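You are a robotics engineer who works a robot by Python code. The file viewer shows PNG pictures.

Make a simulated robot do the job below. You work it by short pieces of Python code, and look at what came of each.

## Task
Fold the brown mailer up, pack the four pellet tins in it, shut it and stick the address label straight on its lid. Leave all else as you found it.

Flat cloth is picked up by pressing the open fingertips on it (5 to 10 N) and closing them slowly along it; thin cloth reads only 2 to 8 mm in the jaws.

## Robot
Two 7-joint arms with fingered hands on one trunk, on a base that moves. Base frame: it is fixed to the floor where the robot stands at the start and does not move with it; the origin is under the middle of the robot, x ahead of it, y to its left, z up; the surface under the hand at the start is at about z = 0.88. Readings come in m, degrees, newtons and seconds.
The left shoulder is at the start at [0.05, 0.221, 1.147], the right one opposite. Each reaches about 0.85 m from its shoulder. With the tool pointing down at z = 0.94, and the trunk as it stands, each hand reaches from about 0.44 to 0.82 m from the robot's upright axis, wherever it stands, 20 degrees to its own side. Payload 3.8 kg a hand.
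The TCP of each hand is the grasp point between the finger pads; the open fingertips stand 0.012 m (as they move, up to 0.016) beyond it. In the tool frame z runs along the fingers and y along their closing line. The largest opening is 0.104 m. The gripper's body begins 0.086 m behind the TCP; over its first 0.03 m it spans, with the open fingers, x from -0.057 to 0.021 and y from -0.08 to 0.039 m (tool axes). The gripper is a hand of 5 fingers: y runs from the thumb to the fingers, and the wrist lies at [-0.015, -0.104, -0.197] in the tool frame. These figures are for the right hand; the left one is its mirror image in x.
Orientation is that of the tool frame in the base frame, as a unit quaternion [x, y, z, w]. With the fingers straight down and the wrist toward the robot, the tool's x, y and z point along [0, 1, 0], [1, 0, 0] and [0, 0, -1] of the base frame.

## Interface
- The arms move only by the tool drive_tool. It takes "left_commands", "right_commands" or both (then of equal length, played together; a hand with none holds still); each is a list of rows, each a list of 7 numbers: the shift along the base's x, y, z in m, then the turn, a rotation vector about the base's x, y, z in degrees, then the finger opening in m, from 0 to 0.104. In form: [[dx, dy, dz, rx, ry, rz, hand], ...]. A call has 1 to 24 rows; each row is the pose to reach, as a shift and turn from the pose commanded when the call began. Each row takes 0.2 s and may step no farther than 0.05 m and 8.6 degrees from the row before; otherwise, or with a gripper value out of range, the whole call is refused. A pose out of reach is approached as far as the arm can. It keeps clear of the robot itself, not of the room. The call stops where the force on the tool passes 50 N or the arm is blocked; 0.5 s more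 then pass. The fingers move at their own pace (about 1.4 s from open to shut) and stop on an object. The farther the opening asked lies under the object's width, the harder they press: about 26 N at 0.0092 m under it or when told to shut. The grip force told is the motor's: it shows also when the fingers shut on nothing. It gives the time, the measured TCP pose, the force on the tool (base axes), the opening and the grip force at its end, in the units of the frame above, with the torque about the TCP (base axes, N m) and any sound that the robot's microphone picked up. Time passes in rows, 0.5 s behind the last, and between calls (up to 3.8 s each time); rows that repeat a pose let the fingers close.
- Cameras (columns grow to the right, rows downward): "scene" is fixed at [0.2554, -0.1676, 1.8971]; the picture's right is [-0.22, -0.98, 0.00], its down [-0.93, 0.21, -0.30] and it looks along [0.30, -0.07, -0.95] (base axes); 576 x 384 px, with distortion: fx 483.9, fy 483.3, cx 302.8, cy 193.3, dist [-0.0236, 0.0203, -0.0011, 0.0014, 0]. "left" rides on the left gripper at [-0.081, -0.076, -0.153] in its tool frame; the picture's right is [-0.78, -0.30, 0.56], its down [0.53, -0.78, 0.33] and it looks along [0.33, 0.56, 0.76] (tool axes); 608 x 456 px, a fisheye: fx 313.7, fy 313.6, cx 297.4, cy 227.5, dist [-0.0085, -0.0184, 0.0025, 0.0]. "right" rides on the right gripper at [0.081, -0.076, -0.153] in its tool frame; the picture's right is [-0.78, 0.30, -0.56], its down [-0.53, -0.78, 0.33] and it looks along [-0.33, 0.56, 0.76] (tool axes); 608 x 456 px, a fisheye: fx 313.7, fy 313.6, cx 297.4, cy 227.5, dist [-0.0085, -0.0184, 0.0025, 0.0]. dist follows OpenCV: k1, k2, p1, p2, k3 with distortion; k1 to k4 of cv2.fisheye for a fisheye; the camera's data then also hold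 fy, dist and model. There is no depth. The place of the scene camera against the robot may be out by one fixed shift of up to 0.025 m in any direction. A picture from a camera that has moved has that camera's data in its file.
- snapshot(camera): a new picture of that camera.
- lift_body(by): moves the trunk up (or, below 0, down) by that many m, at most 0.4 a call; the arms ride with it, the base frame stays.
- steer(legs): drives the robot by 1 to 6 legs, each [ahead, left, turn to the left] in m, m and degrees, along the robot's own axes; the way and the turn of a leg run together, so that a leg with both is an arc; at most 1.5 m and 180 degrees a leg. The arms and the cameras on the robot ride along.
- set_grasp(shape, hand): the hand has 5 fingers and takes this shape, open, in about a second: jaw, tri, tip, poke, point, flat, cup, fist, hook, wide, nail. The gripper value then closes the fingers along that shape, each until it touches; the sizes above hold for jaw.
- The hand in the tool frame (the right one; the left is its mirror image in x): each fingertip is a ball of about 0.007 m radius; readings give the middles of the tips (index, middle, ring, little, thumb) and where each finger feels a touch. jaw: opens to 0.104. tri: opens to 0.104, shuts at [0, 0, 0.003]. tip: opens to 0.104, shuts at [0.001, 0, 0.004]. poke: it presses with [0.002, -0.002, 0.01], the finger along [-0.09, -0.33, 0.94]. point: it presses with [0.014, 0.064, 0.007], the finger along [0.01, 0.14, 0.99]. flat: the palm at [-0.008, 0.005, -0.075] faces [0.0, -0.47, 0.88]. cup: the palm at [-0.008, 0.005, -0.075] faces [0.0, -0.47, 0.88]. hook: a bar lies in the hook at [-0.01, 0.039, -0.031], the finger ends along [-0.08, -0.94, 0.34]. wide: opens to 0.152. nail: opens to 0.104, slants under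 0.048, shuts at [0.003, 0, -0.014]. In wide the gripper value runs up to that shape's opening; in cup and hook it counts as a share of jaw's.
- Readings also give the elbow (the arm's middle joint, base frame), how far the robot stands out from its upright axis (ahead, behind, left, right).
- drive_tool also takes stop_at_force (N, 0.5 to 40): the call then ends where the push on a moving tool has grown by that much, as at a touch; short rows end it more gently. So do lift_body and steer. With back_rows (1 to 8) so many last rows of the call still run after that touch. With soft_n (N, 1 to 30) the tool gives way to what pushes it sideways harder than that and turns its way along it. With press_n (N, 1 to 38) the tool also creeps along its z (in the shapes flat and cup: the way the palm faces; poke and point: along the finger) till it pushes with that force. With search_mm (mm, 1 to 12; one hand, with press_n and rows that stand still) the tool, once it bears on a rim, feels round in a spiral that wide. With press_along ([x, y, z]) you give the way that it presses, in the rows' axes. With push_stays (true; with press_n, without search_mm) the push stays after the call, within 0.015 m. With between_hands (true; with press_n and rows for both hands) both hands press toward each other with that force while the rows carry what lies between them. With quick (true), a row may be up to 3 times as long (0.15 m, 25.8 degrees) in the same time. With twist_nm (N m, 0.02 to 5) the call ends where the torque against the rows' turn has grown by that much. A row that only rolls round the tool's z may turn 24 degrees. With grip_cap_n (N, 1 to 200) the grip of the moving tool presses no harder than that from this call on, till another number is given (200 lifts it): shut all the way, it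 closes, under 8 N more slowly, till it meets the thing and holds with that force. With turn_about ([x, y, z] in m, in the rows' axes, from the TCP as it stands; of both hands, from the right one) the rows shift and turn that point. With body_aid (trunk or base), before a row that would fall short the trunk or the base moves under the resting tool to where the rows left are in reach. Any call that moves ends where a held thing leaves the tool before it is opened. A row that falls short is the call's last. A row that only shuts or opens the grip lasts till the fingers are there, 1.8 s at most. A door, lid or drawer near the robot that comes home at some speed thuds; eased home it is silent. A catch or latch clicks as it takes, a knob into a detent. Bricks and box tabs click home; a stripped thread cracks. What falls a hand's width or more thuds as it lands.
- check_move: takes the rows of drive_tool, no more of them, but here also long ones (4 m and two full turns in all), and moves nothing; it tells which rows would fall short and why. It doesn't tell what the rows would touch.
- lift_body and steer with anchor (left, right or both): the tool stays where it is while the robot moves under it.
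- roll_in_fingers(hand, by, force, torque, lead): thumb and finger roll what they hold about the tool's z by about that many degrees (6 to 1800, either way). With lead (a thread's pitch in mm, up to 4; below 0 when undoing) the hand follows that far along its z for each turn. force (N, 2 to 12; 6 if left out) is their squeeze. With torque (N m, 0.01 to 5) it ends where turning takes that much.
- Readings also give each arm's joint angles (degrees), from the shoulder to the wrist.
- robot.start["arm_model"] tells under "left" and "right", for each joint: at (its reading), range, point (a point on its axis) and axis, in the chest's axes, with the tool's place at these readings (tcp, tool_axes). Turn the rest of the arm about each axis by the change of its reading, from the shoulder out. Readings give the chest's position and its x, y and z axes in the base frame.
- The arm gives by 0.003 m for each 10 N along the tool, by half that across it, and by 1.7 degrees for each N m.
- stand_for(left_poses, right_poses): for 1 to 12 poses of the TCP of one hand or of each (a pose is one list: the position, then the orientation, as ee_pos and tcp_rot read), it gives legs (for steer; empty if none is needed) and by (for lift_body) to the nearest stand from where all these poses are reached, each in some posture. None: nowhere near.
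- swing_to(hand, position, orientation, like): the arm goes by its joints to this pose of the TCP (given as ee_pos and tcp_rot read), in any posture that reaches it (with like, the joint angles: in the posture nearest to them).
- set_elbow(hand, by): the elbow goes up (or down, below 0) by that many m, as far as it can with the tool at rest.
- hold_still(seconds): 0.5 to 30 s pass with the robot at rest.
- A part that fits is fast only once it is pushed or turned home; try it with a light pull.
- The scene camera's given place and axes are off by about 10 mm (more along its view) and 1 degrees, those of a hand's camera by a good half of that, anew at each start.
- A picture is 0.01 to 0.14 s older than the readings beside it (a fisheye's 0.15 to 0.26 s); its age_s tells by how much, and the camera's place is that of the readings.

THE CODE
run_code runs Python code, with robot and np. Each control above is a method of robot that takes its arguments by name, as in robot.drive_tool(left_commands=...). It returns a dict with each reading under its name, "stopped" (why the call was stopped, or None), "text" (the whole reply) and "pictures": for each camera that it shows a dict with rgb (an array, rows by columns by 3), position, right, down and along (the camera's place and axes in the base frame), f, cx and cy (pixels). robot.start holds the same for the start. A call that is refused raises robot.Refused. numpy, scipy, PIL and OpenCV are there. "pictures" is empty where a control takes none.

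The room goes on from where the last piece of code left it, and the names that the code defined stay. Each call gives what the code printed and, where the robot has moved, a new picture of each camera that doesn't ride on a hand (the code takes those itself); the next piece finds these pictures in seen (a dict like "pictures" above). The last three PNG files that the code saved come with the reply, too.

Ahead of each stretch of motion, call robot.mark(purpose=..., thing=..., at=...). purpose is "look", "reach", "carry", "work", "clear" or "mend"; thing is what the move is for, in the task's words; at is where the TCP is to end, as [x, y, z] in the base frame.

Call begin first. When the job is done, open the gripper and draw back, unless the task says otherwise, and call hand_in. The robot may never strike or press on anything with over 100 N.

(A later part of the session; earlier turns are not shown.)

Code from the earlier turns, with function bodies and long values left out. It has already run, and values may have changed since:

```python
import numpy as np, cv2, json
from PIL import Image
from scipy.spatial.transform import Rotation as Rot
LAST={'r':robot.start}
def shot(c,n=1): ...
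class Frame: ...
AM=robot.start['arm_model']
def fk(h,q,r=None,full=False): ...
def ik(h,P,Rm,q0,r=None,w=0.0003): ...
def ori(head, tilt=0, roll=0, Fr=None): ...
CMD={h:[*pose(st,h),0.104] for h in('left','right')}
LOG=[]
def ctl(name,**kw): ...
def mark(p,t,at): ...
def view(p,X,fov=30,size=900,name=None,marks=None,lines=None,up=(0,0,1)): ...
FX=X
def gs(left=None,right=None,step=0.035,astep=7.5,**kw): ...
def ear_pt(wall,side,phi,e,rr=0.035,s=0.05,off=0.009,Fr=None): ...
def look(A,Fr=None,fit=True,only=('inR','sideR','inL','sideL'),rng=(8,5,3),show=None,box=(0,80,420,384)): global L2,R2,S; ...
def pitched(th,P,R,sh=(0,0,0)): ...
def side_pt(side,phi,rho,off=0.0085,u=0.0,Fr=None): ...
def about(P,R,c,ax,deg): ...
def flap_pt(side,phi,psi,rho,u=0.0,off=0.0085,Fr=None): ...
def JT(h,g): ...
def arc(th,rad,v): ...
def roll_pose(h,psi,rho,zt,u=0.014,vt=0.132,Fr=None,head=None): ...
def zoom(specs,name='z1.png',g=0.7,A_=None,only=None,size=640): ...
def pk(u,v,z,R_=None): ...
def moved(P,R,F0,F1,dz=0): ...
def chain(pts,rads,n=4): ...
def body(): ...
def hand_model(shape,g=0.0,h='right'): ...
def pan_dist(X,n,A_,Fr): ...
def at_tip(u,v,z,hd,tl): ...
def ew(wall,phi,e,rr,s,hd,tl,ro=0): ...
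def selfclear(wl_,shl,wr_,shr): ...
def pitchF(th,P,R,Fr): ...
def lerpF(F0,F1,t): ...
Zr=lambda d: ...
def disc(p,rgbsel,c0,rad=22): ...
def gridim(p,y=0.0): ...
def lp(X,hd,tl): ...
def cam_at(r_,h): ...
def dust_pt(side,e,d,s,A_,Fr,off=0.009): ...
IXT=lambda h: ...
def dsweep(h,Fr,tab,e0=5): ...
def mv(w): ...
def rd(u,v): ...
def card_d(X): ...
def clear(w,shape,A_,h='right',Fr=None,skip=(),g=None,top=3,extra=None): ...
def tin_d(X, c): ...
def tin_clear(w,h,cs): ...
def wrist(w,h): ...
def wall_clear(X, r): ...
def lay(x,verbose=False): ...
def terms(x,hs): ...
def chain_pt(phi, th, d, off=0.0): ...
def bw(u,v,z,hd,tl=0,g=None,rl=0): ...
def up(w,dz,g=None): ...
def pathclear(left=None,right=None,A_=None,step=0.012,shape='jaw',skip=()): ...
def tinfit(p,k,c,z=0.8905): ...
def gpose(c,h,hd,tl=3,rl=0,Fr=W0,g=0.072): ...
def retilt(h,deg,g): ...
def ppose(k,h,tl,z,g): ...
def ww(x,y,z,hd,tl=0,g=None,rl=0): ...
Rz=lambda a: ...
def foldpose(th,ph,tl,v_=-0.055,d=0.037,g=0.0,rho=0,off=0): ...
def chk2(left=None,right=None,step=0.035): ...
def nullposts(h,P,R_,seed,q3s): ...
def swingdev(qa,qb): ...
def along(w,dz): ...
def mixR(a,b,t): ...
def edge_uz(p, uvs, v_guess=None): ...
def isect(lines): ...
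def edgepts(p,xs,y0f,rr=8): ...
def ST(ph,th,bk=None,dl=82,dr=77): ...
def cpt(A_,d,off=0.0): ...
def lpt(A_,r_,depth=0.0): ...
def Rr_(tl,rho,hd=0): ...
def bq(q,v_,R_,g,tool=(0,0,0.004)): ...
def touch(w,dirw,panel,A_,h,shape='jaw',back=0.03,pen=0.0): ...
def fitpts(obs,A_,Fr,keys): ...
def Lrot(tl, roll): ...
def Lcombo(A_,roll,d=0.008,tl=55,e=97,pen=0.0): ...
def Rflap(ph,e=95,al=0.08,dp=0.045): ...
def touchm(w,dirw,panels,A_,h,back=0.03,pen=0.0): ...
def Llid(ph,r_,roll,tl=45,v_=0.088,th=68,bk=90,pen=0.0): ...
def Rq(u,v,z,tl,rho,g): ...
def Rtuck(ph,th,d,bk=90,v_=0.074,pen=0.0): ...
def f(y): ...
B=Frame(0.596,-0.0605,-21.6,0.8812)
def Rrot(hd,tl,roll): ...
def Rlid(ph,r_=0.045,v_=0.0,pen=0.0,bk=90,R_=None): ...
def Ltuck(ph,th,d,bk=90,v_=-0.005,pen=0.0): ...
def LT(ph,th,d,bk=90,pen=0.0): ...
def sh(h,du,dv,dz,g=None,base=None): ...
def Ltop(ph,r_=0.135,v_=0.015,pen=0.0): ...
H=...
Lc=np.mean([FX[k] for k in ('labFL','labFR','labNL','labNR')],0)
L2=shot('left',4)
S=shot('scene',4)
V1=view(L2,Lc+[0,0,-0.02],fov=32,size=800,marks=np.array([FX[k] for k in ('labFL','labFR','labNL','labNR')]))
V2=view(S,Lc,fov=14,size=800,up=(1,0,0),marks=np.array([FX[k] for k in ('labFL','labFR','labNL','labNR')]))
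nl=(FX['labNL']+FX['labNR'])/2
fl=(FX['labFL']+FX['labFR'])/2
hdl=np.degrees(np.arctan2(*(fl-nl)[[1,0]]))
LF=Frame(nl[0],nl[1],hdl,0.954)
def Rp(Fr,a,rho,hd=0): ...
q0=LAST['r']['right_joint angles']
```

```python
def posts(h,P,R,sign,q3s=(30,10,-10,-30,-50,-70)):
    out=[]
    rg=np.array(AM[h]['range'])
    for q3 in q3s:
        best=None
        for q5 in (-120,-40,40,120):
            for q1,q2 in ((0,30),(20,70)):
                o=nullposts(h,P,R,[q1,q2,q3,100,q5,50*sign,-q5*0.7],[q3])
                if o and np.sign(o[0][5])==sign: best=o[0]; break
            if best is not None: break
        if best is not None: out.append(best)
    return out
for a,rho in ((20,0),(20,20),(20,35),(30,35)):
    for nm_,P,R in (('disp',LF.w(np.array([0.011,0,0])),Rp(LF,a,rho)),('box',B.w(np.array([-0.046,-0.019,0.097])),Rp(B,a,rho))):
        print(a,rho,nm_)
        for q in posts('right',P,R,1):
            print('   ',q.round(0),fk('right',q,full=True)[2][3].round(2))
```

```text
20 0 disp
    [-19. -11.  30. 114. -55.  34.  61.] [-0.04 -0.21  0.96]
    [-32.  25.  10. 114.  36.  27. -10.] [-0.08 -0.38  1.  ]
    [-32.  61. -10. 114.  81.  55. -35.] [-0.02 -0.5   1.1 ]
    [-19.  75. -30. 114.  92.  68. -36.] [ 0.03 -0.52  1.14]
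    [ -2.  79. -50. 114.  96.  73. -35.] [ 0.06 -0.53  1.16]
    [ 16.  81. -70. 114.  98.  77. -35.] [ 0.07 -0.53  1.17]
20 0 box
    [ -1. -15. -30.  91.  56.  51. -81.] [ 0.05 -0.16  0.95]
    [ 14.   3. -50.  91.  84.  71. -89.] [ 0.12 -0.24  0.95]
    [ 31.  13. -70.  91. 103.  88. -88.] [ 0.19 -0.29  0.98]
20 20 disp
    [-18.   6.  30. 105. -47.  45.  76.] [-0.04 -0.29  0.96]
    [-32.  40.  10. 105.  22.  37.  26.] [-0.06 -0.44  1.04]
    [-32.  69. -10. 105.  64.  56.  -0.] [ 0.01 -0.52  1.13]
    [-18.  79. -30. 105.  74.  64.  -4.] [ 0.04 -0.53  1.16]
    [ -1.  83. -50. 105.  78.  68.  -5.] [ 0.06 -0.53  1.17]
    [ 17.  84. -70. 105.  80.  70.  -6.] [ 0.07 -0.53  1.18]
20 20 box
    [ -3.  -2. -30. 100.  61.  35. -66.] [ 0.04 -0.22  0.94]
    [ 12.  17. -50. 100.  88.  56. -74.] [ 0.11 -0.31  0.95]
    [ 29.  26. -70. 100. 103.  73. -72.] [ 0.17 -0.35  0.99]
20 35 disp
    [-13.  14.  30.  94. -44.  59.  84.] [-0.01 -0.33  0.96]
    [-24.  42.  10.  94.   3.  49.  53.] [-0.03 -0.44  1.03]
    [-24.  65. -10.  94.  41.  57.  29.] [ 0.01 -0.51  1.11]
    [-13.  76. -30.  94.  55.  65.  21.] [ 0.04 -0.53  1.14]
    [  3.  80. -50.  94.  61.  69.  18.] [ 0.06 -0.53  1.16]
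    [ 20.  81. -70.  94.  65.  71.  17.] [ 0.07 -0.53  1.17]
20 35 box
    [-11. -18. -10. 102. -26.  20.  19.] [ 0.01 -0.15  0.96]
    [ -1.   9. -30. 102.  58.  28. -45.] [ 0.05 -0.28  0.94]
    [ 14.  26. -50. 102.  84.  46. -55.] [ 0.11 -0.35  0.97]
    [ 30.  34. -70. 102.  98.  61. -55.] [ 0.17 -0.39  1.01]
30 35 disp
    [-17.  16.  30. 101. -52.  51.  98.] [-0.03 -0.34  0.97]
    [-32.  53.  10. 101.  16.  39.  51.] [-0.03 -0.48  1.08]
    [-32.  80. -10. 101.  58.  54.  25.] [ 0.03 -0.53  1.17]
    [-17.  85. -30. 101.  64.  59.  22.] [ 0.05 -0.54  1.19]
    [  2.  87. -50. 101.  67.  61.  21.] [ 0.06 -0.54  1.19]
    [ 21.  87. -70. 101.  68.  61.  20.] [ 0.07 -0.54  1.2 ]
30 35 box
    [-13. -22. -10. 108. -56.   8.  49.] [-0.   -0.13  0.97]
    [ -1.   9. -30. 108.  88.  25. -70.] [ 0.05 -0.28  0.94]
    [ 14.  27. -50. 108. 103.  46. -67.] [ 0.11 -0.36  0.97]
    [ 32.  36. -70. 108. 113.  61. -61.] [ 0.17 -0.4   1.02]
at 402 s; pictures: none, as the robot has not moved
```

```python
aa,rho=20,20
RP=Rp(LF,aa,rho); PP=LF.w(np.array([0.010,0.003,0.0]))
A=ST(-1,90,89,88,88)
def swingclear(h,qa,qb,n=25,g=0.0,other=None):
    for t in np.linspace(0,1,n):
        q=np.array(qa)*(1-t)+np.array(qb)*t; P,R,pts=fk(h,q,full=True)
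        print('%.2f'%t,P.round(3),clear((P,R,g),'jaw',A,h,B,top=3),selfclear(other or tuple(CMD['left']),'jaw',(P,R,g),'jaw'),'elb',pts[3].round(2))
q0=np.array(LAST['r']['right_joint angles'])
print(fk('right',q0)[0],LAST['r']['right_ee_pos'])
Pso=PP-RP[:,2]*0.055+np.array([0,0,0.004])
qso=nullposts('right',Pso,RP,[-1,83,-50,105,78,68,-5],[-50])[0]; print(Pso,qso.round(0))
swingclear('right',q0,qso,n=17)
```

```text
[ 0.6369 -0.0779  0.9834] [0.6368, -0.0784, 0.9821]
[ 0.4069 -0.3897  0.9757] [-11.  94. -50. 112.  82.  80.  -6.]
0.00 [ 0.637 -0.078  0.983] [(9, 'lid', 'thtip'), (15, 'back', 'tip2'), (70, 'dustR', 'thumb')] (39, 'fing3', 'fing0') elb [ 0.28 -0.37  1.1 ]
0.06 [ 0.646 -0.106  0.959] [(-8, 'lid', 'tip1'), (-4, 'back', 'tip1'), (36, 'dustR', 'thumb')] (68, 'fing2', 'fing0') elb [ 0.26 -0.39  1.09]
0.12 [ 0.65  -0.137  0.937] [(-12, 'lid', 'thumb'), (-9, 'back', 'tip0'), (0, 'dustR', 'thumb')] (96, 'fing2', 'fing0') elb [ 0.24 -0.41  1.08]
0.19 [ 0.65  -0.168  0.917] [(-11, 'earBR', 'thumb'), (-11, 'sideR', 'thumb'), (-10, 'inR', 'thumb')] (126, 'fing0', 'body') elb [ 0.22 -0.42  1.08]
0.25 [ 0.646 -0.2    0.901] [(-3, 'sideR', 'thtip'), (-1, 'back', 'thtip'), (-1, 'earBR', 'thtip')] (146, 'fing0', 'body') elb [ 0.2  -0.44  1.07]
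0.31 [ 0.638 -0.232  0.889] [(-16, 'disp', 'body'), (-10, 'label', 'body'), (-4, 'table', 'thtip')] (169, 'fing0', 'body') elb [ 0.18 -0.45  1.07]
0.38 [ 0.626 -0.261  0.881] [(-32, 'disp', 'body'), (-31, 'label', 'body'), (-13, 'table', 'thtip')] (194, 'fing0', 'body') elb [ 0.16 -0.47  1.08]
0.44 [ 0.611 -0.289  0.876] [(-39, 'label', 'body'), (-36, 'disp', 'body'), (-18, 'table', 'thtip')] (220, 'fing0', 'body') elb [ 0.14 -0.48  1.08]
0.50 [ 0.593 -0.314  0.875] [(-34, 'label', 'body'), (-28, 'disp', 'body'), (-19, 'table', 'thtip')] (246, 'fing0', 'body') elb [ 0.12 -0.49  1.09]
0.56 [ 0.574 -0.336  0.879] [(-25, 'label', 'body'), (-20, 'disp', 'thumb'), (-16, 'table', 'thtip')] (269, 'fing0', 'fing0') elb [ 0.1 -0.5  1.1]
0.62 [ 0.552 -0.354  0.885] [(-16, 'disp', 'thumb'), (-14, 'label', 'body'), (-9, 'table', 'thtip')] (284, 'fing0', 'fing0') elb [ 0.09 -0.51  1.12]
0.69 [ 0.529 -0.368  0.895] [(-15, 'label', 'body'), (-12, 'disp', 'body'), (0, 'table', 'thtip')] (298, 'fing0', 'fing0') elb [ 0.08 -0.52  1.14]
0.75 [ 0.506 -0.378  0.907] [(-13, 'label', 'body'), (-9, 'disp', 'fing2'), (8, 'table', 'body')] (310, 'fing0', 'fing0') elb [ 0.07 -0.53  1.15]
0.81 [ 0.481 -0.385  0.922] [(-8, 'disp', 'fing2'), (-8, 'label', 'fing0'), (8, 'table', 'body')] (321, 'fing0', 'tip0') elb [ 0.06 -0.53  1.17]
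0.88 [ 0.457 -0.389  0.938] [(-8, 'label', 'tip0'), (4, 'disp', 'tip2'), (11, 'table', 'body')] (330, 'fing0', 'tip0') elb [ 0.06 -0.54  1.19]
0.94 [ 0.432 -0.391  0.956] [(-7, 'label', 'tip1'), (15, 'table', 'body'), (29, 'disp', 'tip2')] (336, 'fing0', 'tip0') elb [ 0.06 -0.54  1.21]
1.00 [ 0.407 -0.39   0.976] [(20, 'table', 'body'), (24, 'label', 'tip2'), (57, 'disp', 'tip2')] (343, 'fing0', 'tip0') elb [ 0.06 -0.54  1.23]
at 402 s; pictures: none, as the robot has not moved
```

```python
R0=CMD['right'][1]; P0=CMD['right'][0]
def simq(h,ws,q):
    cur=(CMD[h][0],CMD[h][1])
    for w in ws:
        for t in np.linspace(0,1,6)[1:]:
            q,e,an=ik(h,cur[0]*(1-t)+w[0]*t,mixR(cur[1],w[1],t),q)
        cur=w; print(np.round(w[0],3),q.round(0),'%.4f'%e,fk(h,q,full=True)[2][3].round(2))
    return q
w1=(P0+np.array([-0.005,-0.03,0.04]),R0,0.0)
for t_,Pm in ((0.35,[0.50,-0.33,1.08]),(0.25,[0.47,-0.36,1.06])):
    w2=(np.array([0.58,-0.20,1.07]),mixR(R0,RP,t_*0.45),0.0); w3=(np.array(Pm),mixR(R0,RP,t_),0.0)
    qi=simq('right',[w1,w2,w3],q0)
    swingclear('right',qi,qso,n=9)
```

```text
[ 0.632 -0.109  1.022] [ 62.  34. -49.  74.  95. -56. -32.] 0.0000 [ 0.27 -0.39  1.12]
[ 0.58 -0.2   1.07] [ 49.  57. -39.  97. 102. -47. -29.] 0.0000 [ 0.19 -0.48  1.13]
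[ 0.5  -0.33  1.08] [-13.  68.  20. 110. 123. -41. -50.] 0.0000 [ 0.04 -0.52  1.13]
0.00 [ 0.5  -0.33  1.08] [(106, 'label', 'thtip'), (109, 'disp', 'thtip'), (186, 'sideR', 'tip0')] (265, 'fing0', 'tip0') elb [ 0.04 -0.52  1.13]
0.12 [ 0.526 -0.333  1.043] [(72, 'disp', 'thtip'), (72, 'label', 'thtip'), (150, 'table', 'thtip')] (257, 'fing0', 'tip0') elb [ 0.05 -0.52  1.14]
0.25 [ 0.541 -0.34   1.011] [(39, 'disp', 'thtip'), (45, 'label', 'thtip'), (117, 'table', 'thtip')] (260, 'fing0', 'tip0') elb [ 0.05 -0.53  1.15]
0.38 [ 0.545 -0.35   0.985] [(13, 'disp', 'thtip'), (20, 'label', 'thumb'), (91, 'table', 'thtip')] (270, 'fing0', 'tip0') elb [ 0.05 -0.53  1.16]
0.50 [ 0.537 -0.361  0.966] [(-5, 'disp', 'thtip'), (-2, 'label', 'thumb'), (72, 'table', 'thtip')] (281, 'fing0', 'fing0') elb [ 0.06 -0.53  1.17]
0.62 [ 0.52  -0.37   0.957] [(-12, 'label', 'thumb'), (-10, 'disp', 'thumb'), (62, 'table', 'thtip')] (293, 'fing0', 'fing0') elb [ 0.06 -0.54  1.19]
0.75 [ 0.491 -0.377  0.955] [(-11, 'label', 'thumb'), (-8, 'disp', 'thtip'), (54, 'table', 'body')] (306, 'fing0', 'tip0') elb [ 0.06 -0.54  1.2 ]
0.88 [ 0.454 -0.384  0.962] [(-8, 'label', 'thtip'), (10, 'disp', 'tip1'), (33, 'table', 'body')] (322, 'fing0', 'tip0') elb [ 0.06 -0.54  1.21]
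1.00 [ 0.407 -0.39   0.976] [(20, 'table', 'body'), (24, 'label', 'tip2'), (57, 'disp', 'tip2')] (343, 'fing0', 'tip0') elb [ 0.06 -0.54  1.23]
[ 0.632 -0.109  1.022] [ 62.  34. -49.  74.  95. -56. -32.] 0.0000 [ 0.27 -0.39  1.12]
[ 0.58 -0.2   1.07] [ 51.  55. -40.  94. 103. -51. -30.] 0.0000 [ 0.2  -0.48  1.13]
[ 0.47 -0.36  1.06] [ 66.  98. -76. 107. 163. -39. -80.] 0.0001 [ 0.04 -0.54  1.25]
0.00 [ 0.47 -0.36  1.06] [(86, 'label', 'thtip'), (90, 'disp', 'thtip'), (167, 'table', 'thtip')] (295, 'fing0', 'tip0') elb [ 0.04 -0.54  1.25]
0.12 [ 0.485 -0.394  1.001] [(28, 'label', 'thtip'), (31, 'disp', 'thtip'), (109, 'table', 'thtip')] (313, 'fing0', 'fing0') elb [ 0.04 -0.54  1.25]
0.25 [ 0.493 -0.429  0.958] [(-8, 'disp', 'thtip'), (-7, 'label', 'tip0'), (66, 'table', 'thtip')] (342, 'fing0', 'fing0') elb [ 0.05 -0.54  1.25]
0.38 [ 0.497 -0.455  0.933] [(-6, 'disp', 'fing0'), (16, 'label', 'fing0'), (40, 'table', 'thtip')] (369, 'fing0', 'fing0') elb [ 0.05 -0.54  1.25]
0.50 [ 0.496 -0.47   0.922] [(6, 'disp', 'fing0'), (26, 'label', 'fing0'), (29, 'table', 'thtip')] (369, 'fing0', 'body') elb [ 0.05 -0.54  1.24]
0.62 [ 0.49  -0.468  0.924] [(6, 'disp', 'fing0'), (25, 'label', 'fing0'), (30, 'table', 'thtip')] (372, 'fing0', 'body') elb [ 0.06 -0.54  1.24]
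0.75 [ 0.475 -0.451  0.935] [(-6, 'disp', 'tip0'), (13, 'label', 'fing0'), (40, 'table', 'thtip')] (375, 'fing0', 'fing0') elb [ 0.06 -0.54  1.24]
0.88 [ 0.449 -0.423  0.953] [(-7, 'label', 'tip0'), (13, 'disp', 'tip1'), (40, 'table', 'body')] (360, 'fing0', 'tip0') elb [ 0.06 -0.54  1.23]
1.00 [ 0.407 -0.39   0.976] [(20, 'table', 'body'), (24, 'label', 'tip2'), (57, 'disp', 'tip2')] (343, 'fing0', 'tip0') elb [ 0.06 -0.54  1.23]
at 402 s; pictures: none, as the robot has not moved
```

```python
def swingmin(h,qa,qb,n=14,g=0.0):
    c=[];Ps=[]
    for t in np.linspace(0,1,n):
        q=np.array(qa)*(1-t)+np.array(qb)*t; P,R=fk(h,q); Ps.append(P)
        c.append(clear((P,R,g),'jaw',A,h,B,top=1)[0]+(round(t,2),))
    Ps=np.array(Ps); return min(c),np.linalg.norm(np.diff(Ps,axis=0),axis=1).sum(),Ps[:,2].min()
res=[]
for Pa in ([0.60,-0.13,1.09],[0.56,-0.16,1.09],[0.52,-0.19,1.08],[0.48,-0.22,1.07],[0.45,-0.26,1.05]):
  for tr in (0.0,0.2):
    Ra=mixR(R0,RP,tr); q=q0.copy()
    for t in np.linspace(0,1,6)[1:]: q,e,an=ik('right',P0*(1-t)+np.array(Pa)*t,mixR(R0,Ra,t),q)
    for dz,bk in ((0.02,0.06),(0.05,0.07)):
        Pe=PP-RP[:,2]*bk+np.array([0,0,dz])
        for q3 in (-50,-20):
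            o=nullposts('right',Pe,RP,[-11,90,q3,112,82,75,-6],[q3])
            if not o: continue
            m,Ln,zm=swingmin('right',q,o[0],n=11)
            print(Pa,tr,q.round(0),Pe.round(3),o[0].round(0),m,'len %.2f zmin %.3f'%(Ln+np.linalg.norm(np.array(Pa)-P0),zm))
```

```text
[0.6, -0.13, 1.09] 0.0 [ 65.  42. -47.  85.  97. -60. -24.] [ 0.402 -0.391  0.993] [-12.  99. -50. 116.  85.  82.  -6.] (-16, 'disp', 'thumb', np.float64(0.6)) len 0.59 zmin 0.940
[0.6, -0.13, 1.09] 0.0 [ 65.  42. -47.  85.  97. -60. -24.] [ 0.393 -0.394  1.026] [-15. 109. -50. 122.  89.  88.  -5.] (-12, 'label', 'thumb', np.float64(0.6)) len 0.60 zmin 0.956
[0.6, -0.13, 1.09] 0.2 [ 56.  48. -45.  98.  89. -43. -16.] [ 0.402 -0.391  0.993] [-12.  99. -50. 116.  85.  82.  -6.] (-13, 'label', 'thumb', np.float64(0.7)) len 0.54 zmin 0.962
[0.6, -0.13, 1.09] 0.2 [ 56.  48. -45.  98.  89. -43. -16.] [ 0.393 -0.394  1.026] [-15. 109. -50. 122.  89.  88.  -5.] (3, 'label', 'thtip', np.float64(0.6)) len 0.54 zmin 0.979
[0.56, -0.16, 1.09] 0.0 [ 59.  51. -44.  95. 100. -59. -23.] [ 0.402 -0.391  0.993] [-12.  99. -50. 116.  85.  82.  -6.] (-14, 'label', 'thumb', np.float64(0.7)) len 0.56 zmin 0.951
[0.56, -0.16, 1.09] 0.0 [ 59.  51. -44.  95. 100. -59. -23.] [ 0.393 -0.394  1.026] [-15. 109. -50. 122.  89.  88.  -5.] (-6, 'disp', 'thtip', np.float64(0.6)) len 0.57 zmin 0.966
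[0.56, -0.16, 1.09] 0.2 [ 50.  58. -41. 107.  94. -41. -16.] [ 0.402 -0.391  0.993] [-12.  99. -50. 116.  85.  82.  -6.] (-7, 'label', 'thumb', np.float64(0.7)) len 0.51 zmin 0.970
[0.56, -0.16, 1.09] 0.2 [ 50.  58. -41. 107.  94. -41. -16.] [ 0.393 -0.394  1.026] [-15. 109. -50. 122.  89.  88.  -5.] (12, 'label', 'thumb', np.float64(0.7)) len 0.51 zmin 0.988
[0.52, -0.19, 1.08] 0.0 [ 52.  61. -40. 104. 105. -56. -25.] [ 0.402 -0.391  0.993] [-12.  99. -50. 116.  85.  82.  -6.] (-12, 'label', 'thumb', np.float64(0.7)) len 0.55 zmin 0.957
[0.52, -0.19, 1.08] 0.0 [ 52.  61. -40. 104. 105. -56. -25.] [ 0.393 -0.394  1.026] [-15. 109. -50. 122.  89.  88.  -5.] (-2, 'label', 'thtip', np.float64(0.6)) len 0.55 zmin 0.972
[0.52, -0.19, 1.08] 0.2 [ 41.  70. -37. 114. 102. -35. -21.] [ 0.402 -0.391  0.993] [-12.  99. -50. 116.  85.  82.  -6.] (-2, 'label', 'thtip', np.float64(0.7)) len 0.50 zmin 0.975
[0.52, -0.19, 1.08] 0.2 [ 41.  70. -37. 114. 102. -35. -21.] [ 0.393 -0.394  1.026] [-15. 109. -50. 122.  89.  88.  -5.] (17, 'label', 'thtip', np.float64(0.6)) len 0.50 zmin 0.992
[0.48, -0.22, 1.07] 0.0 [ 43.  73. -36. 111. 114. -51. -30.] [ 0.402 -0.391  0.993] [-12.  99. -50. 116.  85.  82.  -6.] (-11, 'label', 'thumb', np.float64(0.7)) len 0.55 zmin 0.960
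[0.48, -0.22, 1.07] 0.0 [ 43.  73. -36. 111. 114. -51. -30.] [ 0.393 -0.394  1.026] [-15. 109. -50. 122.  89.  88.  -5.] (0, 'label', 'thtip', np.float64(0.6)) len 0.55 zmin 0.974
[0.48, -0.22, 1.07] 0.2 [ 32.  84. -35. 121. 122. -27. -36.] [ 0.402 -0.391  0.993] [-12.  99. -50. 116.  85.  82.  -6.] (0, 'label', 'thtip', np.float64(0.7)) len 0.51 zmin 0.976
[0.48, -0.22, 1.07] 0.2 [ 32.  84. -35. 121. 122. -27. -36.] [ 0.393 -0.394  1.026] [-15. 109. -50. 122.  89.  88.  -5.] (16, 'label', 'thtip', np.float64(0.6)) len 0.51 zmin 0.991
[0.45, -0.26, 1.05] 0.0 [ 36.  86. -37. 114. 130. -45. -45.] [ 0.402 -0.391  0.993] [-12.  99. -50. 116.  85.  82.  -6.] (-12, 'label', 'thumb', np.float64(0.6)) len 0.56 zmin 0.950
[0.45, -0.26, 1.05] 0.0 [ 36.  86. -37. 114. 130. -45. -45.] [ 0.393 -0.394  1.026] [-15. 109. -50. 122.  89.  88.  -5.] (-8, 'label', 'thtip', np.float64(0.5)) len 0.56 zmin 0.962
[0.45, -0.26, 1.05] 0.2 [ 39.  97. -50. 122. 154. -24. -68.] [ 0.402 -0.391  0.993] [-12.  99. -50. 116.  85.  82.  -6.] (-10, 'label', 'thumb', np.float64(0.5)) len 0.56 zmin 0.952
[0.45, -0.26, 1.05] 0.2 [ 39.  97. -50. 122. 154. -24. -68.] [ 0.393 -0.394  1.026] [-15. 109. -50. 122.  89.  88.  -5.] (-8, 'label', 'thtip', np.float64(0.4)) len 0.57 zmin 0.962
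at 402 s; pictures: none, as the robot has not moved
```

```python
for Pa,tr in (([0.55,-0.17,1.08],0.25),([0.53,-0.19,1.08],0.25),([0.55,-0.17,1.08],0.3)):
    Ra=mixR(R0,RP,tr); q=q0.copy()
    for t in np.linspace(0,1,9)[1:]: q,e,an=ik('right',P0*(1-t)+np.array(Pa)*t,mixR(R0,Ra,t),q)
    for Pe,te in (([0.40,-0.36,1.02],0.75),([0.40,-0.37,1.02],0.85),([0.39,-0.38,1.01],0.8),([0.385,-0.385,1.0],0.85)):
        Re=mixR(R0,RP,te)
        for q3 in (-50,-35):
            o=nullposts('right',np.array(Pe),Re,[0,90,q3,112,82,60,-6],[q3])
            if not o: continue
            m,Ln,zm=swingmin('right',q,o[0],n=13)
            print(Pa,tr,q.round(0),Pe,te,o[0].round(0),m,'len %.2f zmin %.3f'%(Ln+np.linalg.norm(np.array(Pa)-P0),zm),'ws %.3f'%np.linalg.norm(np.subtract(*[fk('right',o[0],full=True)[2][i] for i in (5,1)])))
```

```text
[0.55, -0.17, 1.08] 0.25 [ 44.  63. -40. 111.  93. -34. -16.] [0.4, -0.36, 1.02] 0.75 [-10. 117. -50. 125.  84.  72.   1.] (17, 'label', 'thtip', np.float64(0.67)) len 0.46 zmin 0.992 ws 0.342
[0.55, -0.17, 1.08] 0.25 [ 44.  63. -40. 111.  93. -34. -16.] [0.4, -0.37, 1.02] 0.85 [-11. 113. -50. 123.  86.  78.  -3.] (16, 'label', 'thtip', np.float64(0.67)) len 0.47 zmin 0.991 ws 0.347
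[0.55, -0.17, 1.08] 0.25 [ 44.  63. -40. 111.  93. -34. -16.] [0.4, -0.37, 1.02] 0.85 [-38. 128. -35. 123.  98.  96.  -2.] (12, 'label', 'thtip', np.float64(0.58)) len 0.50 zmin 0.987 ws 0.347
[0.55, -0.17, 1.08] 0.25 [ 44.  63. -40. 111.  93. -34. -16.] [0.39, -0.38, 1.01] 0.8 [-15. 115. -50. 121.  84.  79.   0.] (4, 'label', 'thtip', np.float64(0.67)) len 0.49 zmin 0.979 ws 0.356
[0.55, -0.17, 1.08] 0.25 [ 44.  63. -40. 111.  93. -34. -16.] [0.385, -0.385, 1.0] 0.85 [-16. 111. -50. 120.  84.  81.  -2.] (-4, 'label', 'thtip', np.float64(0.67)) len 0.50 zmin 0.971 ws 0.364
[0.55, -0.17, 1.08] 0.25 [ 44.  63. -40. 111.  93. -34. -16.] [0.385, -0.385, 1.0] 0.85 [-43. 125. -35. 120.  96.  98.  -2.] (-7, 'label', 'thtip', np.float64(0.58)) len 0.53 zmin 0.968 ws 0.364
[0.53, -0.19, 1.08] 0.25 [ 40.  69. -37. 114. 100. -31. -20.] [0.4, -0.36, 1.02] 0.75 [-10. 117. -50. 125.  84.  72.   1.] (20, 'label', 'thtip', np.float64(0.67)) len 0.46 zmin 0.995 ws 0.342
[0.53, -0.19, 1.08] 0.25 [ 40.  69. -37. 114. 100. -31. -20.] [0.4, -0.37, 1.02] 0.85 [-11. 113. -50. 123.  86.  78.  -3.] (19, 'label', 'thtip', np.float64(0.67)) len 0.47 zmin 0.994 ws 0.347
[0.53, -0.19, 1.08] 0.25 [ 40.  69. -37. 114. 100. -31. -20.] [0.4, -0.37, 1.02] 0.85 [-38. 128. -35. 123.  98.  96.  -2.] (15, 'label', 'thtip', np.float64(0.58)) len 0.49 zmin 0.990 ws 0.347
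[0.53, -0.19, 1.08] 0.25 [ 40.  69. -37. 114. 100. -31. -20.] [0.39, -0.38, 1.01] 0.8 [-15. 115. -50. 121.  84.  79.   0.] (8, 'label', 'thtip', np.float64(0.67)) len 0.49 zmin 0.983 ws 0.356
[0.53, -0.19, 1.08] 0.25 [ 40.  69. -37. 114. 100. -31. -20.] [0.385, -0.385, 1.0] 0.85 [-16. 111. -50. 120.  84.  81.  -2.] (0, 'label', 'thtip', np.float64(0.67)) len 0.50 zmin 0.975 ws 0.364
[0.53, -0.19, 1.08] 0.25 [ 40.  69. -37. 114. 100. -31. -20.] [0.385, -0.385, 1.0] 0.85 [-43. 125. -35. 120.  96.  98.  -2.] (-3, 'label', 'thtip', np.float64(0.58)) len 0.52 zmin 0.971 ws 0.364
[0.55, -0.17, 1.08] 0.3 [ 42.  64. -39. 113.  90. -29. -13.] [0.4, -0.36, 1.02] 0.75 [-10. 117. -50. 125.  84.  72.   1.] (22, 'label', 'thtip', np.float64(0.67)) len 0.45 zmin 0.996 ws 0.342
[0.55, -0.17, 1.08] 0.3 [ 42.  64. -39. 113.  90. -29. -13.] [0.4, -0.37, 1.02] 0.85 [-11. 113. -50. 123.  86.  78.  -3.] (20, 'label', 'thtip', np.float64(0.67)) len 0.46 zmin 0.995 ws 0.347
[0.55, -0.17, 1.08] 0.3 [ 42.  64. -39. 113.  90. -29. -13.] [0.4, -0.37, 1.02] 0.85 [-38. 128. -35. 123.  98.  96.  -2.] (16, 'label', 'thtip', np.float64(0.58)) len 0.48 zmin 0.991 ws 0.347
[0.55, -0.17, 1.08] 0.3 [ 42.  64. -39. 113.  90. -29. -13.] [0.39, -0.38, 1.01] 0.8 [-15. 115. -50. 121.  84.  79.   0.] (8, 'label', 'thtip', np.float64(0.67)) len 0.48 zmin 0.983 ws 0.356
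[0.55, -0.17, 1.08] 0.3 [ 42.  64. -39. 113.  90. -29. -13.] [0.385, -0.385, 1.0] 0.85 [-16. 111. -50. 120.  84.  81.  -2.] (0, 'label', 'thtip', np.float64(0.67)) len 0.49 zmin 0.975 ws 0.364
[0.55, -0.17, 1.08] 0.3 [ 42.  64. -39. 113.  90. -29. -13.] [0.385, -0.385, 1.0] 0.85 [-43. 125. -35. 120.  96.  98.  -2.] (-3, 'label', 'thtip', np.float64(0.58)) len 0.51 zmin 0.972 ws 0.364
at 402 s; pictures: none, as the robot has not moved
```

```python
for Pa,tr in (([0.59,-0.14,1.07],0.25),([0.57,-0.16,1.07],0.28)):
    Ra=mixR(R0,RP,tr); q=q0.copy()
    for t in np.linspace(0,1,9)[1:]: q,e,an=ik('right',P0*(1-t)+np.array(Pa)*t,mixR(R0,Ra,t),q)
    for Pe,te in (([0.47,-0.27,1.05],0.7),([0.46,-0.28,1.04],0.8),([0.45,-0.30,1.04],0.8),([0.44,-0.31,1.03],0.9)):
        Re=mixR(R0,RP,te)
        for q3 in (-60,-45,-10):
            o=nullposts('right',np.array(Pe),Re,[0,70,q3,112,82,50,-6],[q3])
            if not o: continue
            m,Ln,zm=swingmin('right',q,o[0],n=13)
            print(Pa,tr,q.round(0),Pe,te,o[0].round(0),m[:3],'len %.2f zmin %.3f'%(Ln+np.linalg.norm(np.array(Pa)-P0),zm))
```

```text
[0.59, -0.14, 1.07] 0.25 [ 50.  52. -44. 102.  87. -36. -15.] [0.47, -0.27, 1.05] 0.7 [ 28.  98. -60. 130.  90.  36. -12.] (70, 'topR', 'thtip') len 0.30 zmin 1.039
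[0.59, -0.14, 1.07] 0.25 [ 50.  52. -44. 102.  87. -36. -15.] [0.47, -0.27, 1.05] 0.7 [ 11. 100. -45. 130.  92.  39. -12.] (71, 'topR', 'thtip') len 0.31 zmin 1.038
[0.59, -0.14, 1.07] 0.25 [ 50.  52. -44. 102.  87. -36. -15.] [0.46, -0.28, 1.04] 0.8 [ 21.  97. -60. 129.  91.  48. -17.] (61, 'topR', 'thtip') len 0.32 zmin 1.029
[0.59, -0.14, 1.07] 0.25 [ 50.  52. -44. 102.  87. -36. -15.] [0.46, -0.28, 1.04] 0.8 [  5.  99. -45. 129.  93.  50. -16.] (63, 'topR', 'thtip') len 0.33 zmin 1.027
[0.59, -0.14, 1.07] 0.25 [ 50.  52. -44. 102.  87. -36. -15.] [0.45, -0.3, 1.04] 0.8 [ 18. 101. -60. 129.  88.  51. -11.] (59, 'label', 'thumb') len 0.35 zmin 1.023
[0.59, -0.14, 1.07] 0.25 [ 50.  52. -44. 102.  87. -36. -15.] [0.45, -0.3, 1.04] 0.8 [  1. 104. -45. 129.  91.  55. -12.] (55, 'label', 'thumb') len 0.36 zmin 1.021
[0.59, -0.14, 1.07] 0.25 [ 50.  52. -44. 102.  87. -36. -15.] [0.44, -0.31, 1.03] 0.9 [ 12.  98. -60. 128.  89.  61. -15.] (46, 'label', 'thumb') len 0.37 zmin 1.013
[0.59, -0.14, 1.07] 0.25 [ 50.  52. -44. 102.  87. -36. -15.] [0.44, -0.31, 1.03] 0.9 [ -4. 100. -45. 128.  91.  64. -15.] (42, 'label', 'thumb') len 0.38 zmin 1.011
[0.57, -0.16, 1.07] 0.28 [ 45.  59. -41. 108.  89. -32. -15.] [0.47, -0.27, 1.05] 0.7 [ 28.  98. -60. 130.  90.  36. -12.] (76, 'topR', 'thtip') len 0.29 zmin 1.042
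[0.57, -0.16, 1.07] 0.28 [ 45.  59. -41. 108.  89. -32. -15.] [0.47, -0.27, 1.05] 0.7 [ 11. 100. -45. 130.  92.  39. -12.] (78, 'sideR', 'thtip') len 0.30 zmin 1.041
[0.57, -0.16, 1.07] 0.28 [ 45.  59. -41. 108.  89. -32. -15.] [0.46, -0.28, 1.04] 0.8 [ 21.  97. -60. 129.  91.  48. -17.] (68, 'topR', 'thtip') len 0.31 zmin 1.032
[0.57, -0.16, 1.07] 0.28 [ 45.  59. -41. 108.  89. -32. -15.] [0.46, -0.28, 1.04] 0.8 [  5.  99. -45. 129.  93.  50. -16.] (68, 'label', 'thumb') len 0.32 zmin 1.031
[0.57, -0.16, 1.07] 0.28 [ 45.  59. -41. 108.  89. -32. -15.] [0.45, -0.3, 1.04] 0.8 [ 18. 101. -60. 129.  88.  51. -11.] (61, 'label', 'thumb') len 0.34 zmin 1.027
[0.57, -0.16, 1.07] 0.28 [ 45.  59. -41. 108.  89. -32. -15.] [0.45, -0.3, 1.04] 0.8 [  1. 104. -45. 129.  91.  55. -12.] (58, 'label', 'thumb') len 0.34 zmin 1.026
[0.57, -0.16, 1.07] 0.28 [ 45.  59. -41. 108.  89. -32. -15.] [0.44, -0.31, 1.03] 0.9 [ 12.  98. -60. 128.  89.  61. -15.] (49, 'label', 'thumb') len 0.36 zmin 1.017
[0.57, -0.16, 1.07] 0.28 [ 45.  59. -41. 108.  89. -32. -15.] [0.44, -0.31, 1.03] 0.9 [ -4. 100. -45. 128.  91.  64. -15.] (46, 'label', 'thumb') len 0.36 zmin 1.016
at 402 s; pictures: none, as the robot has not moved
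```

```python
Pa=np.array([0.58,-0.15,1.06]); Ra=mixR(R0,RP,0.27)
wr_=[(P0+np.array([-0.008,-0.018,0.035]),mixR(R0,RP,0.06),0.0),(Pa,Ra,0.0)]
wl_=[up(tuple(CMD['left']),0.007),up(tuple(CMD['left']),0.016)]
pathclear(wl_,wr_,A,skip=('lid',)); print(chk2(wl_,wr_))
mark('reach','address label',Pa)
r=gs(wl_,wr_,step=[0.016,0.03])
Bn=look(A,B,fit=False)
zoom([(L2,B.w(np.array([-0.078,0.0,0.078])),40),(L2,B.w(np.array([-0.07,-0.11,0.078])),30),(L2,B.w(np.array([-0.07,0.11,0.078])),40)],'z1.png')
```

```text
left 12 [(7, 'tuck', 'thtip', 0), (9, 'front', 'thtip', 0), (67, 'dustL', 'tip3', 0), (69, 'inL', 'tip3', 0), (70, 'topL', 'tip3', 0)]
right 12 [(22, 'back', 'tip2', 0), (71, 'dustR', 'thumb', 0), (72, 'inR', 'thumb', 0), (73, 'topR', 'thumb', 0), (79, 'sideR', 'thumb', 0), (92, 'earBR', 'thtip', 10)]
self (40, 'fing3', 'fing0', 0)
every row is in reach
t 403.6 stopped: None
  left box [-0.0545  0.0153  0.1006] err [ 1.3534 -1.6984 -2.4579] ang 0.5 F [-0.3332  0.2983  0.6   ] w 0.0 gf 19.8 q [41.6, 15.5, -29.3, 92.9, 55.8, -76.4, -26.6]
  right box [ 0.0187 -0.0902  0.1789] err [ 0.2 -1.3  0.1] ang 0.3 F [-0.0562 -0.1298  0.6   ] w 0.0001 gf 16.3 q [47.0, 56.1, -43.7, 105.1, 88.4, -32.0, -15.7]
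  | left joints allow a turn about the tool's z of: [100.0, -120.0]
  | right joints allow a turn about the tool's z of: [0.0, -160.0]
at 404 s; pictures: scene, a.png, b.png, z1.png
```

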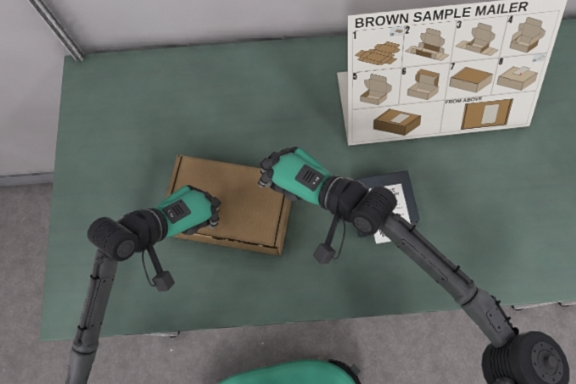

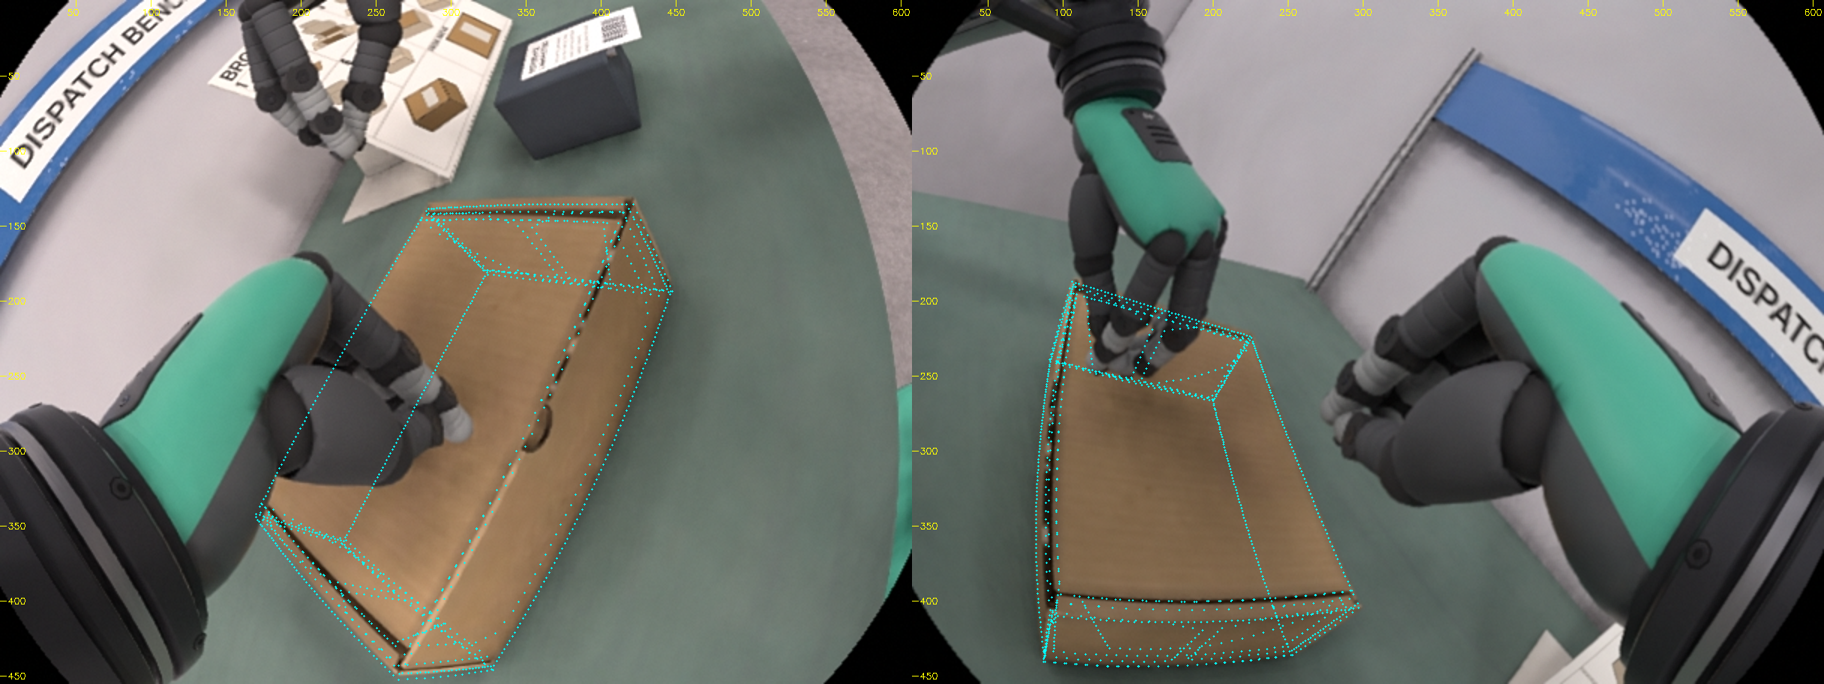

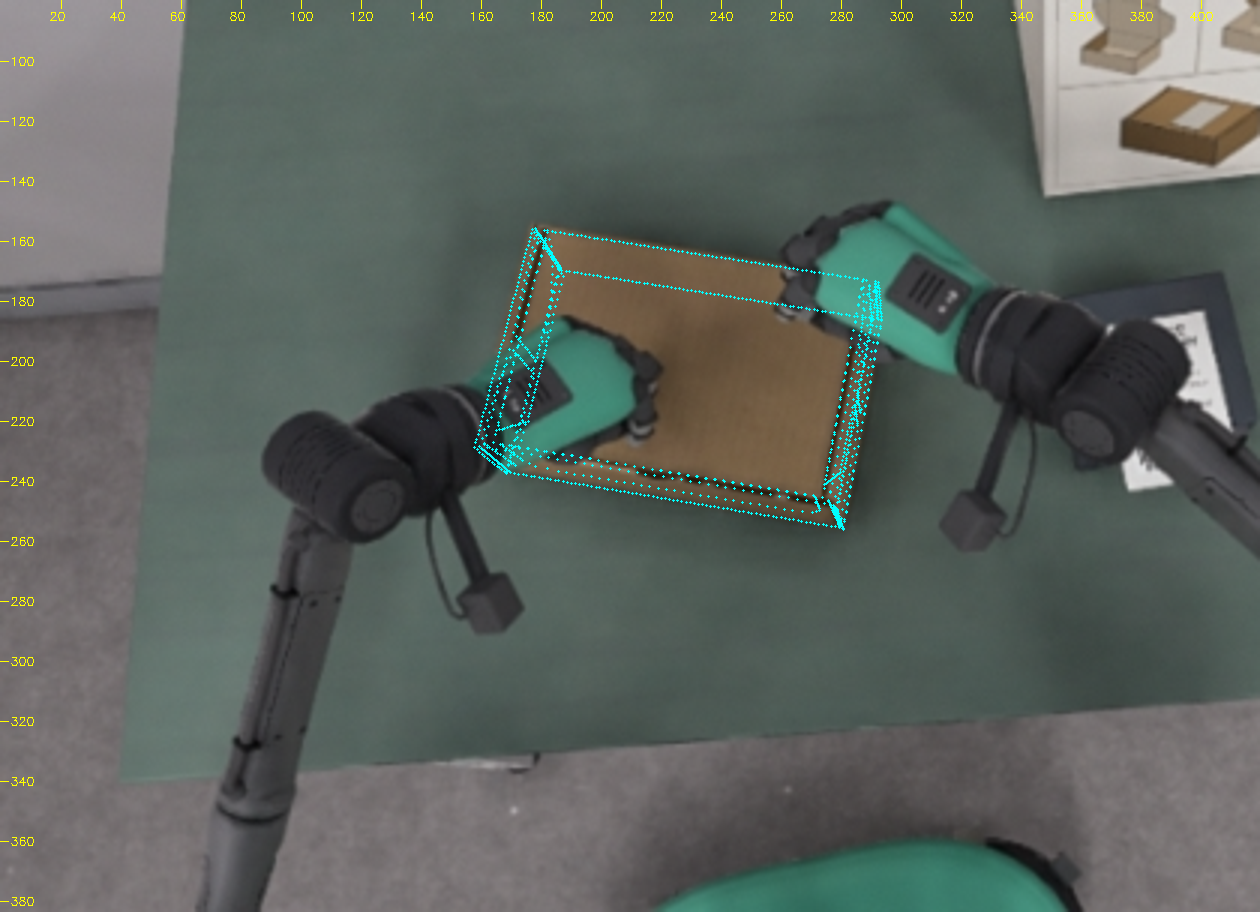

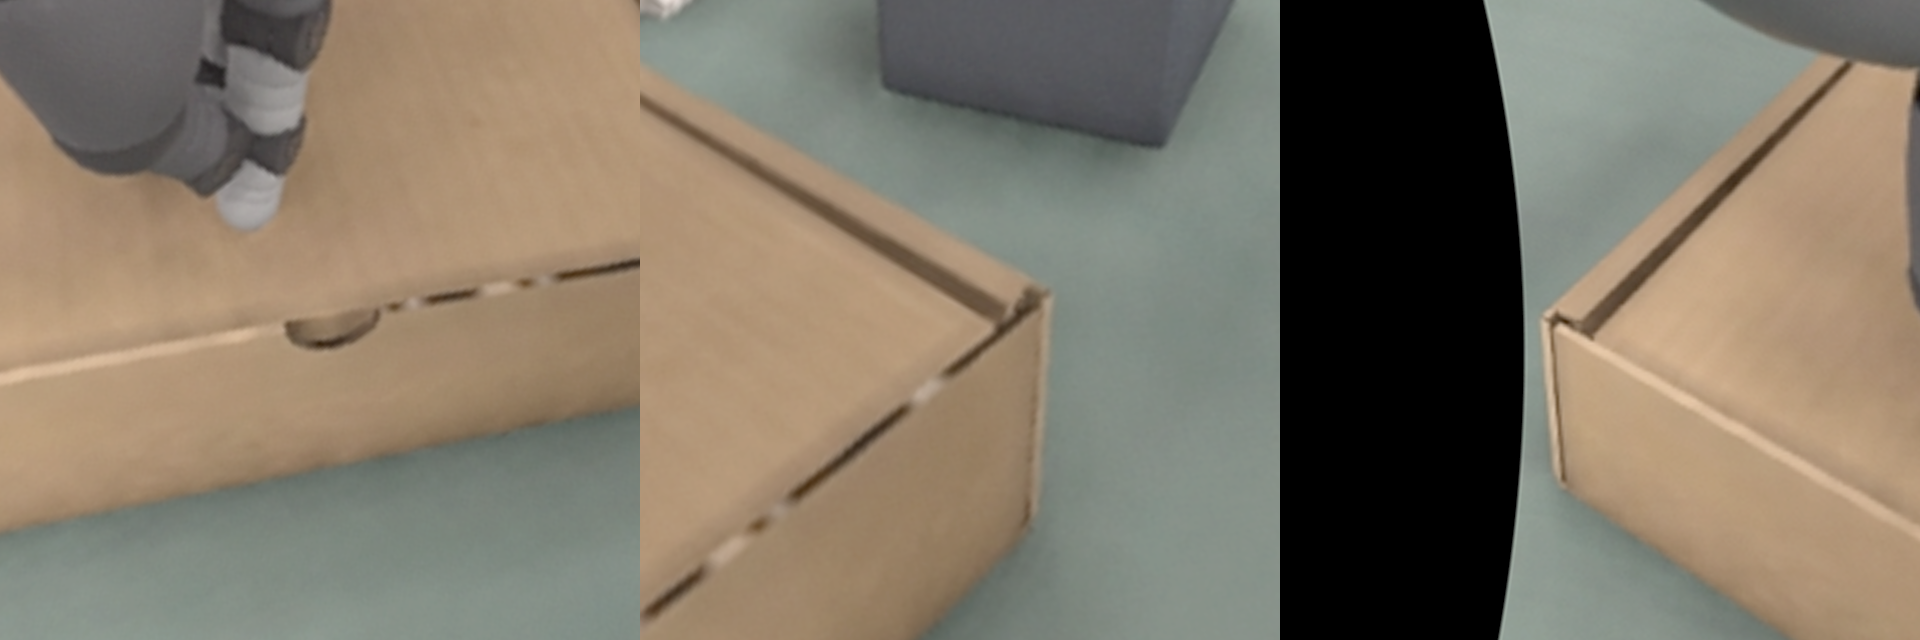

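```python
qa=np.array(LAST['r']['right_joint angles'])
Pe=np.array([0.44,-0.315,1.03]); Re=mixR(R0,RP,0.88)
qe=nullposts('right',Pe,Re,[12,98,-60,128,89,58,-15],[-60])[0]; print(qe.round(0))
m=swingmin('right',qa,qe,n=21); print(m)
print('open clearance at end',clear((Pe,Re,0.104),'jaw',A,'right',B,top=4))
assert m[0][0]>30 and clear((Pe,Re,0.104),'jaw',A,'right',B,top=1)[0][0]>10
mark('reach','address label',Pe)
r=ctl('swing_to',hand='right',position=[float(x) for x in Pe],orientation=[float(x) for x in Rot.from_matrix(Re).as_quat()],like=[float(x) for x in qe])
CMD['right']=[Pe.copy(),Re.copy(),0.0]
print(r['right_ee_pos'],r['right_joint angles'])
if np.linalg.norm(np.array(r['right_ee_pos'])-Pe)<0.005:
    r=ctl('set_grasp',shape='tri',hand='right'); CMD['right'][2]=0.104
    print(r['right_fingertips'],r['right_gripper_width'])
Bn=look(A,B,fit=False)
```

```text
[ 13. 100. -60. 127.  88.  60. -13.]
((44, 'label', 'thumb', np.float64(0.8)), np.float64(0.23716097645827855), np.float64(1.011649490224104))
open clearance at end [(24, 'label', 'thtip'), (55, 'disp', 'thtip'), (88, 'table', 'thtip'), (174, 'sideR', 'thtip')]
t 406.2 stopped: None
  left box [-0.0541  0.0153  0.0991] err [ 1.6534 -1.8984 -3.9579] ang 0.5 F [0.2808 0.649  0.    ] w 0.0 gf 20.2 q [41.0, 14.6, -28.4, 92.7, 55.0, -76.9, -27.2]
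  right box [-0.0523 -0.2935  0.1495] err [-140.7 -164.1  -29.3] ang 41.8 F [ 0.6315  0.0349 -0.3   ] w 0.0001 gf 16.5 q [12.5, 99.6, -59.7, 127.5, 88.4, 60.4, -13.4]
[0.4393, -0.3141, 1.0307] [12.5, 99.6, -59.7, 127.5, 88.4, 60.4, -13.4]
t 407.1 stopped: None
  left box [-0.0542  0.0153  0.0991] err [ 1.5534 -1.7984 -3.9579] ang 0.5 F [ 0.6334  0.5734 -0.3   ] w 0.0 gf 20.6 q [41.0, 14.6, -28.4, 92.7, 55.0, -76.9, -27.2]
  right box [-0.0524 -0.2934  0.1494] err [-0.7  1.   0.6] ang 0.2 F [0.337  0.7787 1.    ] w 0.0986 gf 0.1 q [12.5, 99.6, -59.7, 127.5, 88.4, 60.3, -13.4]
[[0.0085, 0.0542, 0.004], [-0.0099, 0.0552, 0.0048], [-0.0252, -0.0077, -0.0525], [-0.0356, -0.0095, -0.058], [0.0001, -0.0547, 0.0026]] 0.0986
at 408 s; pictures: scene, a.png, b.png
```

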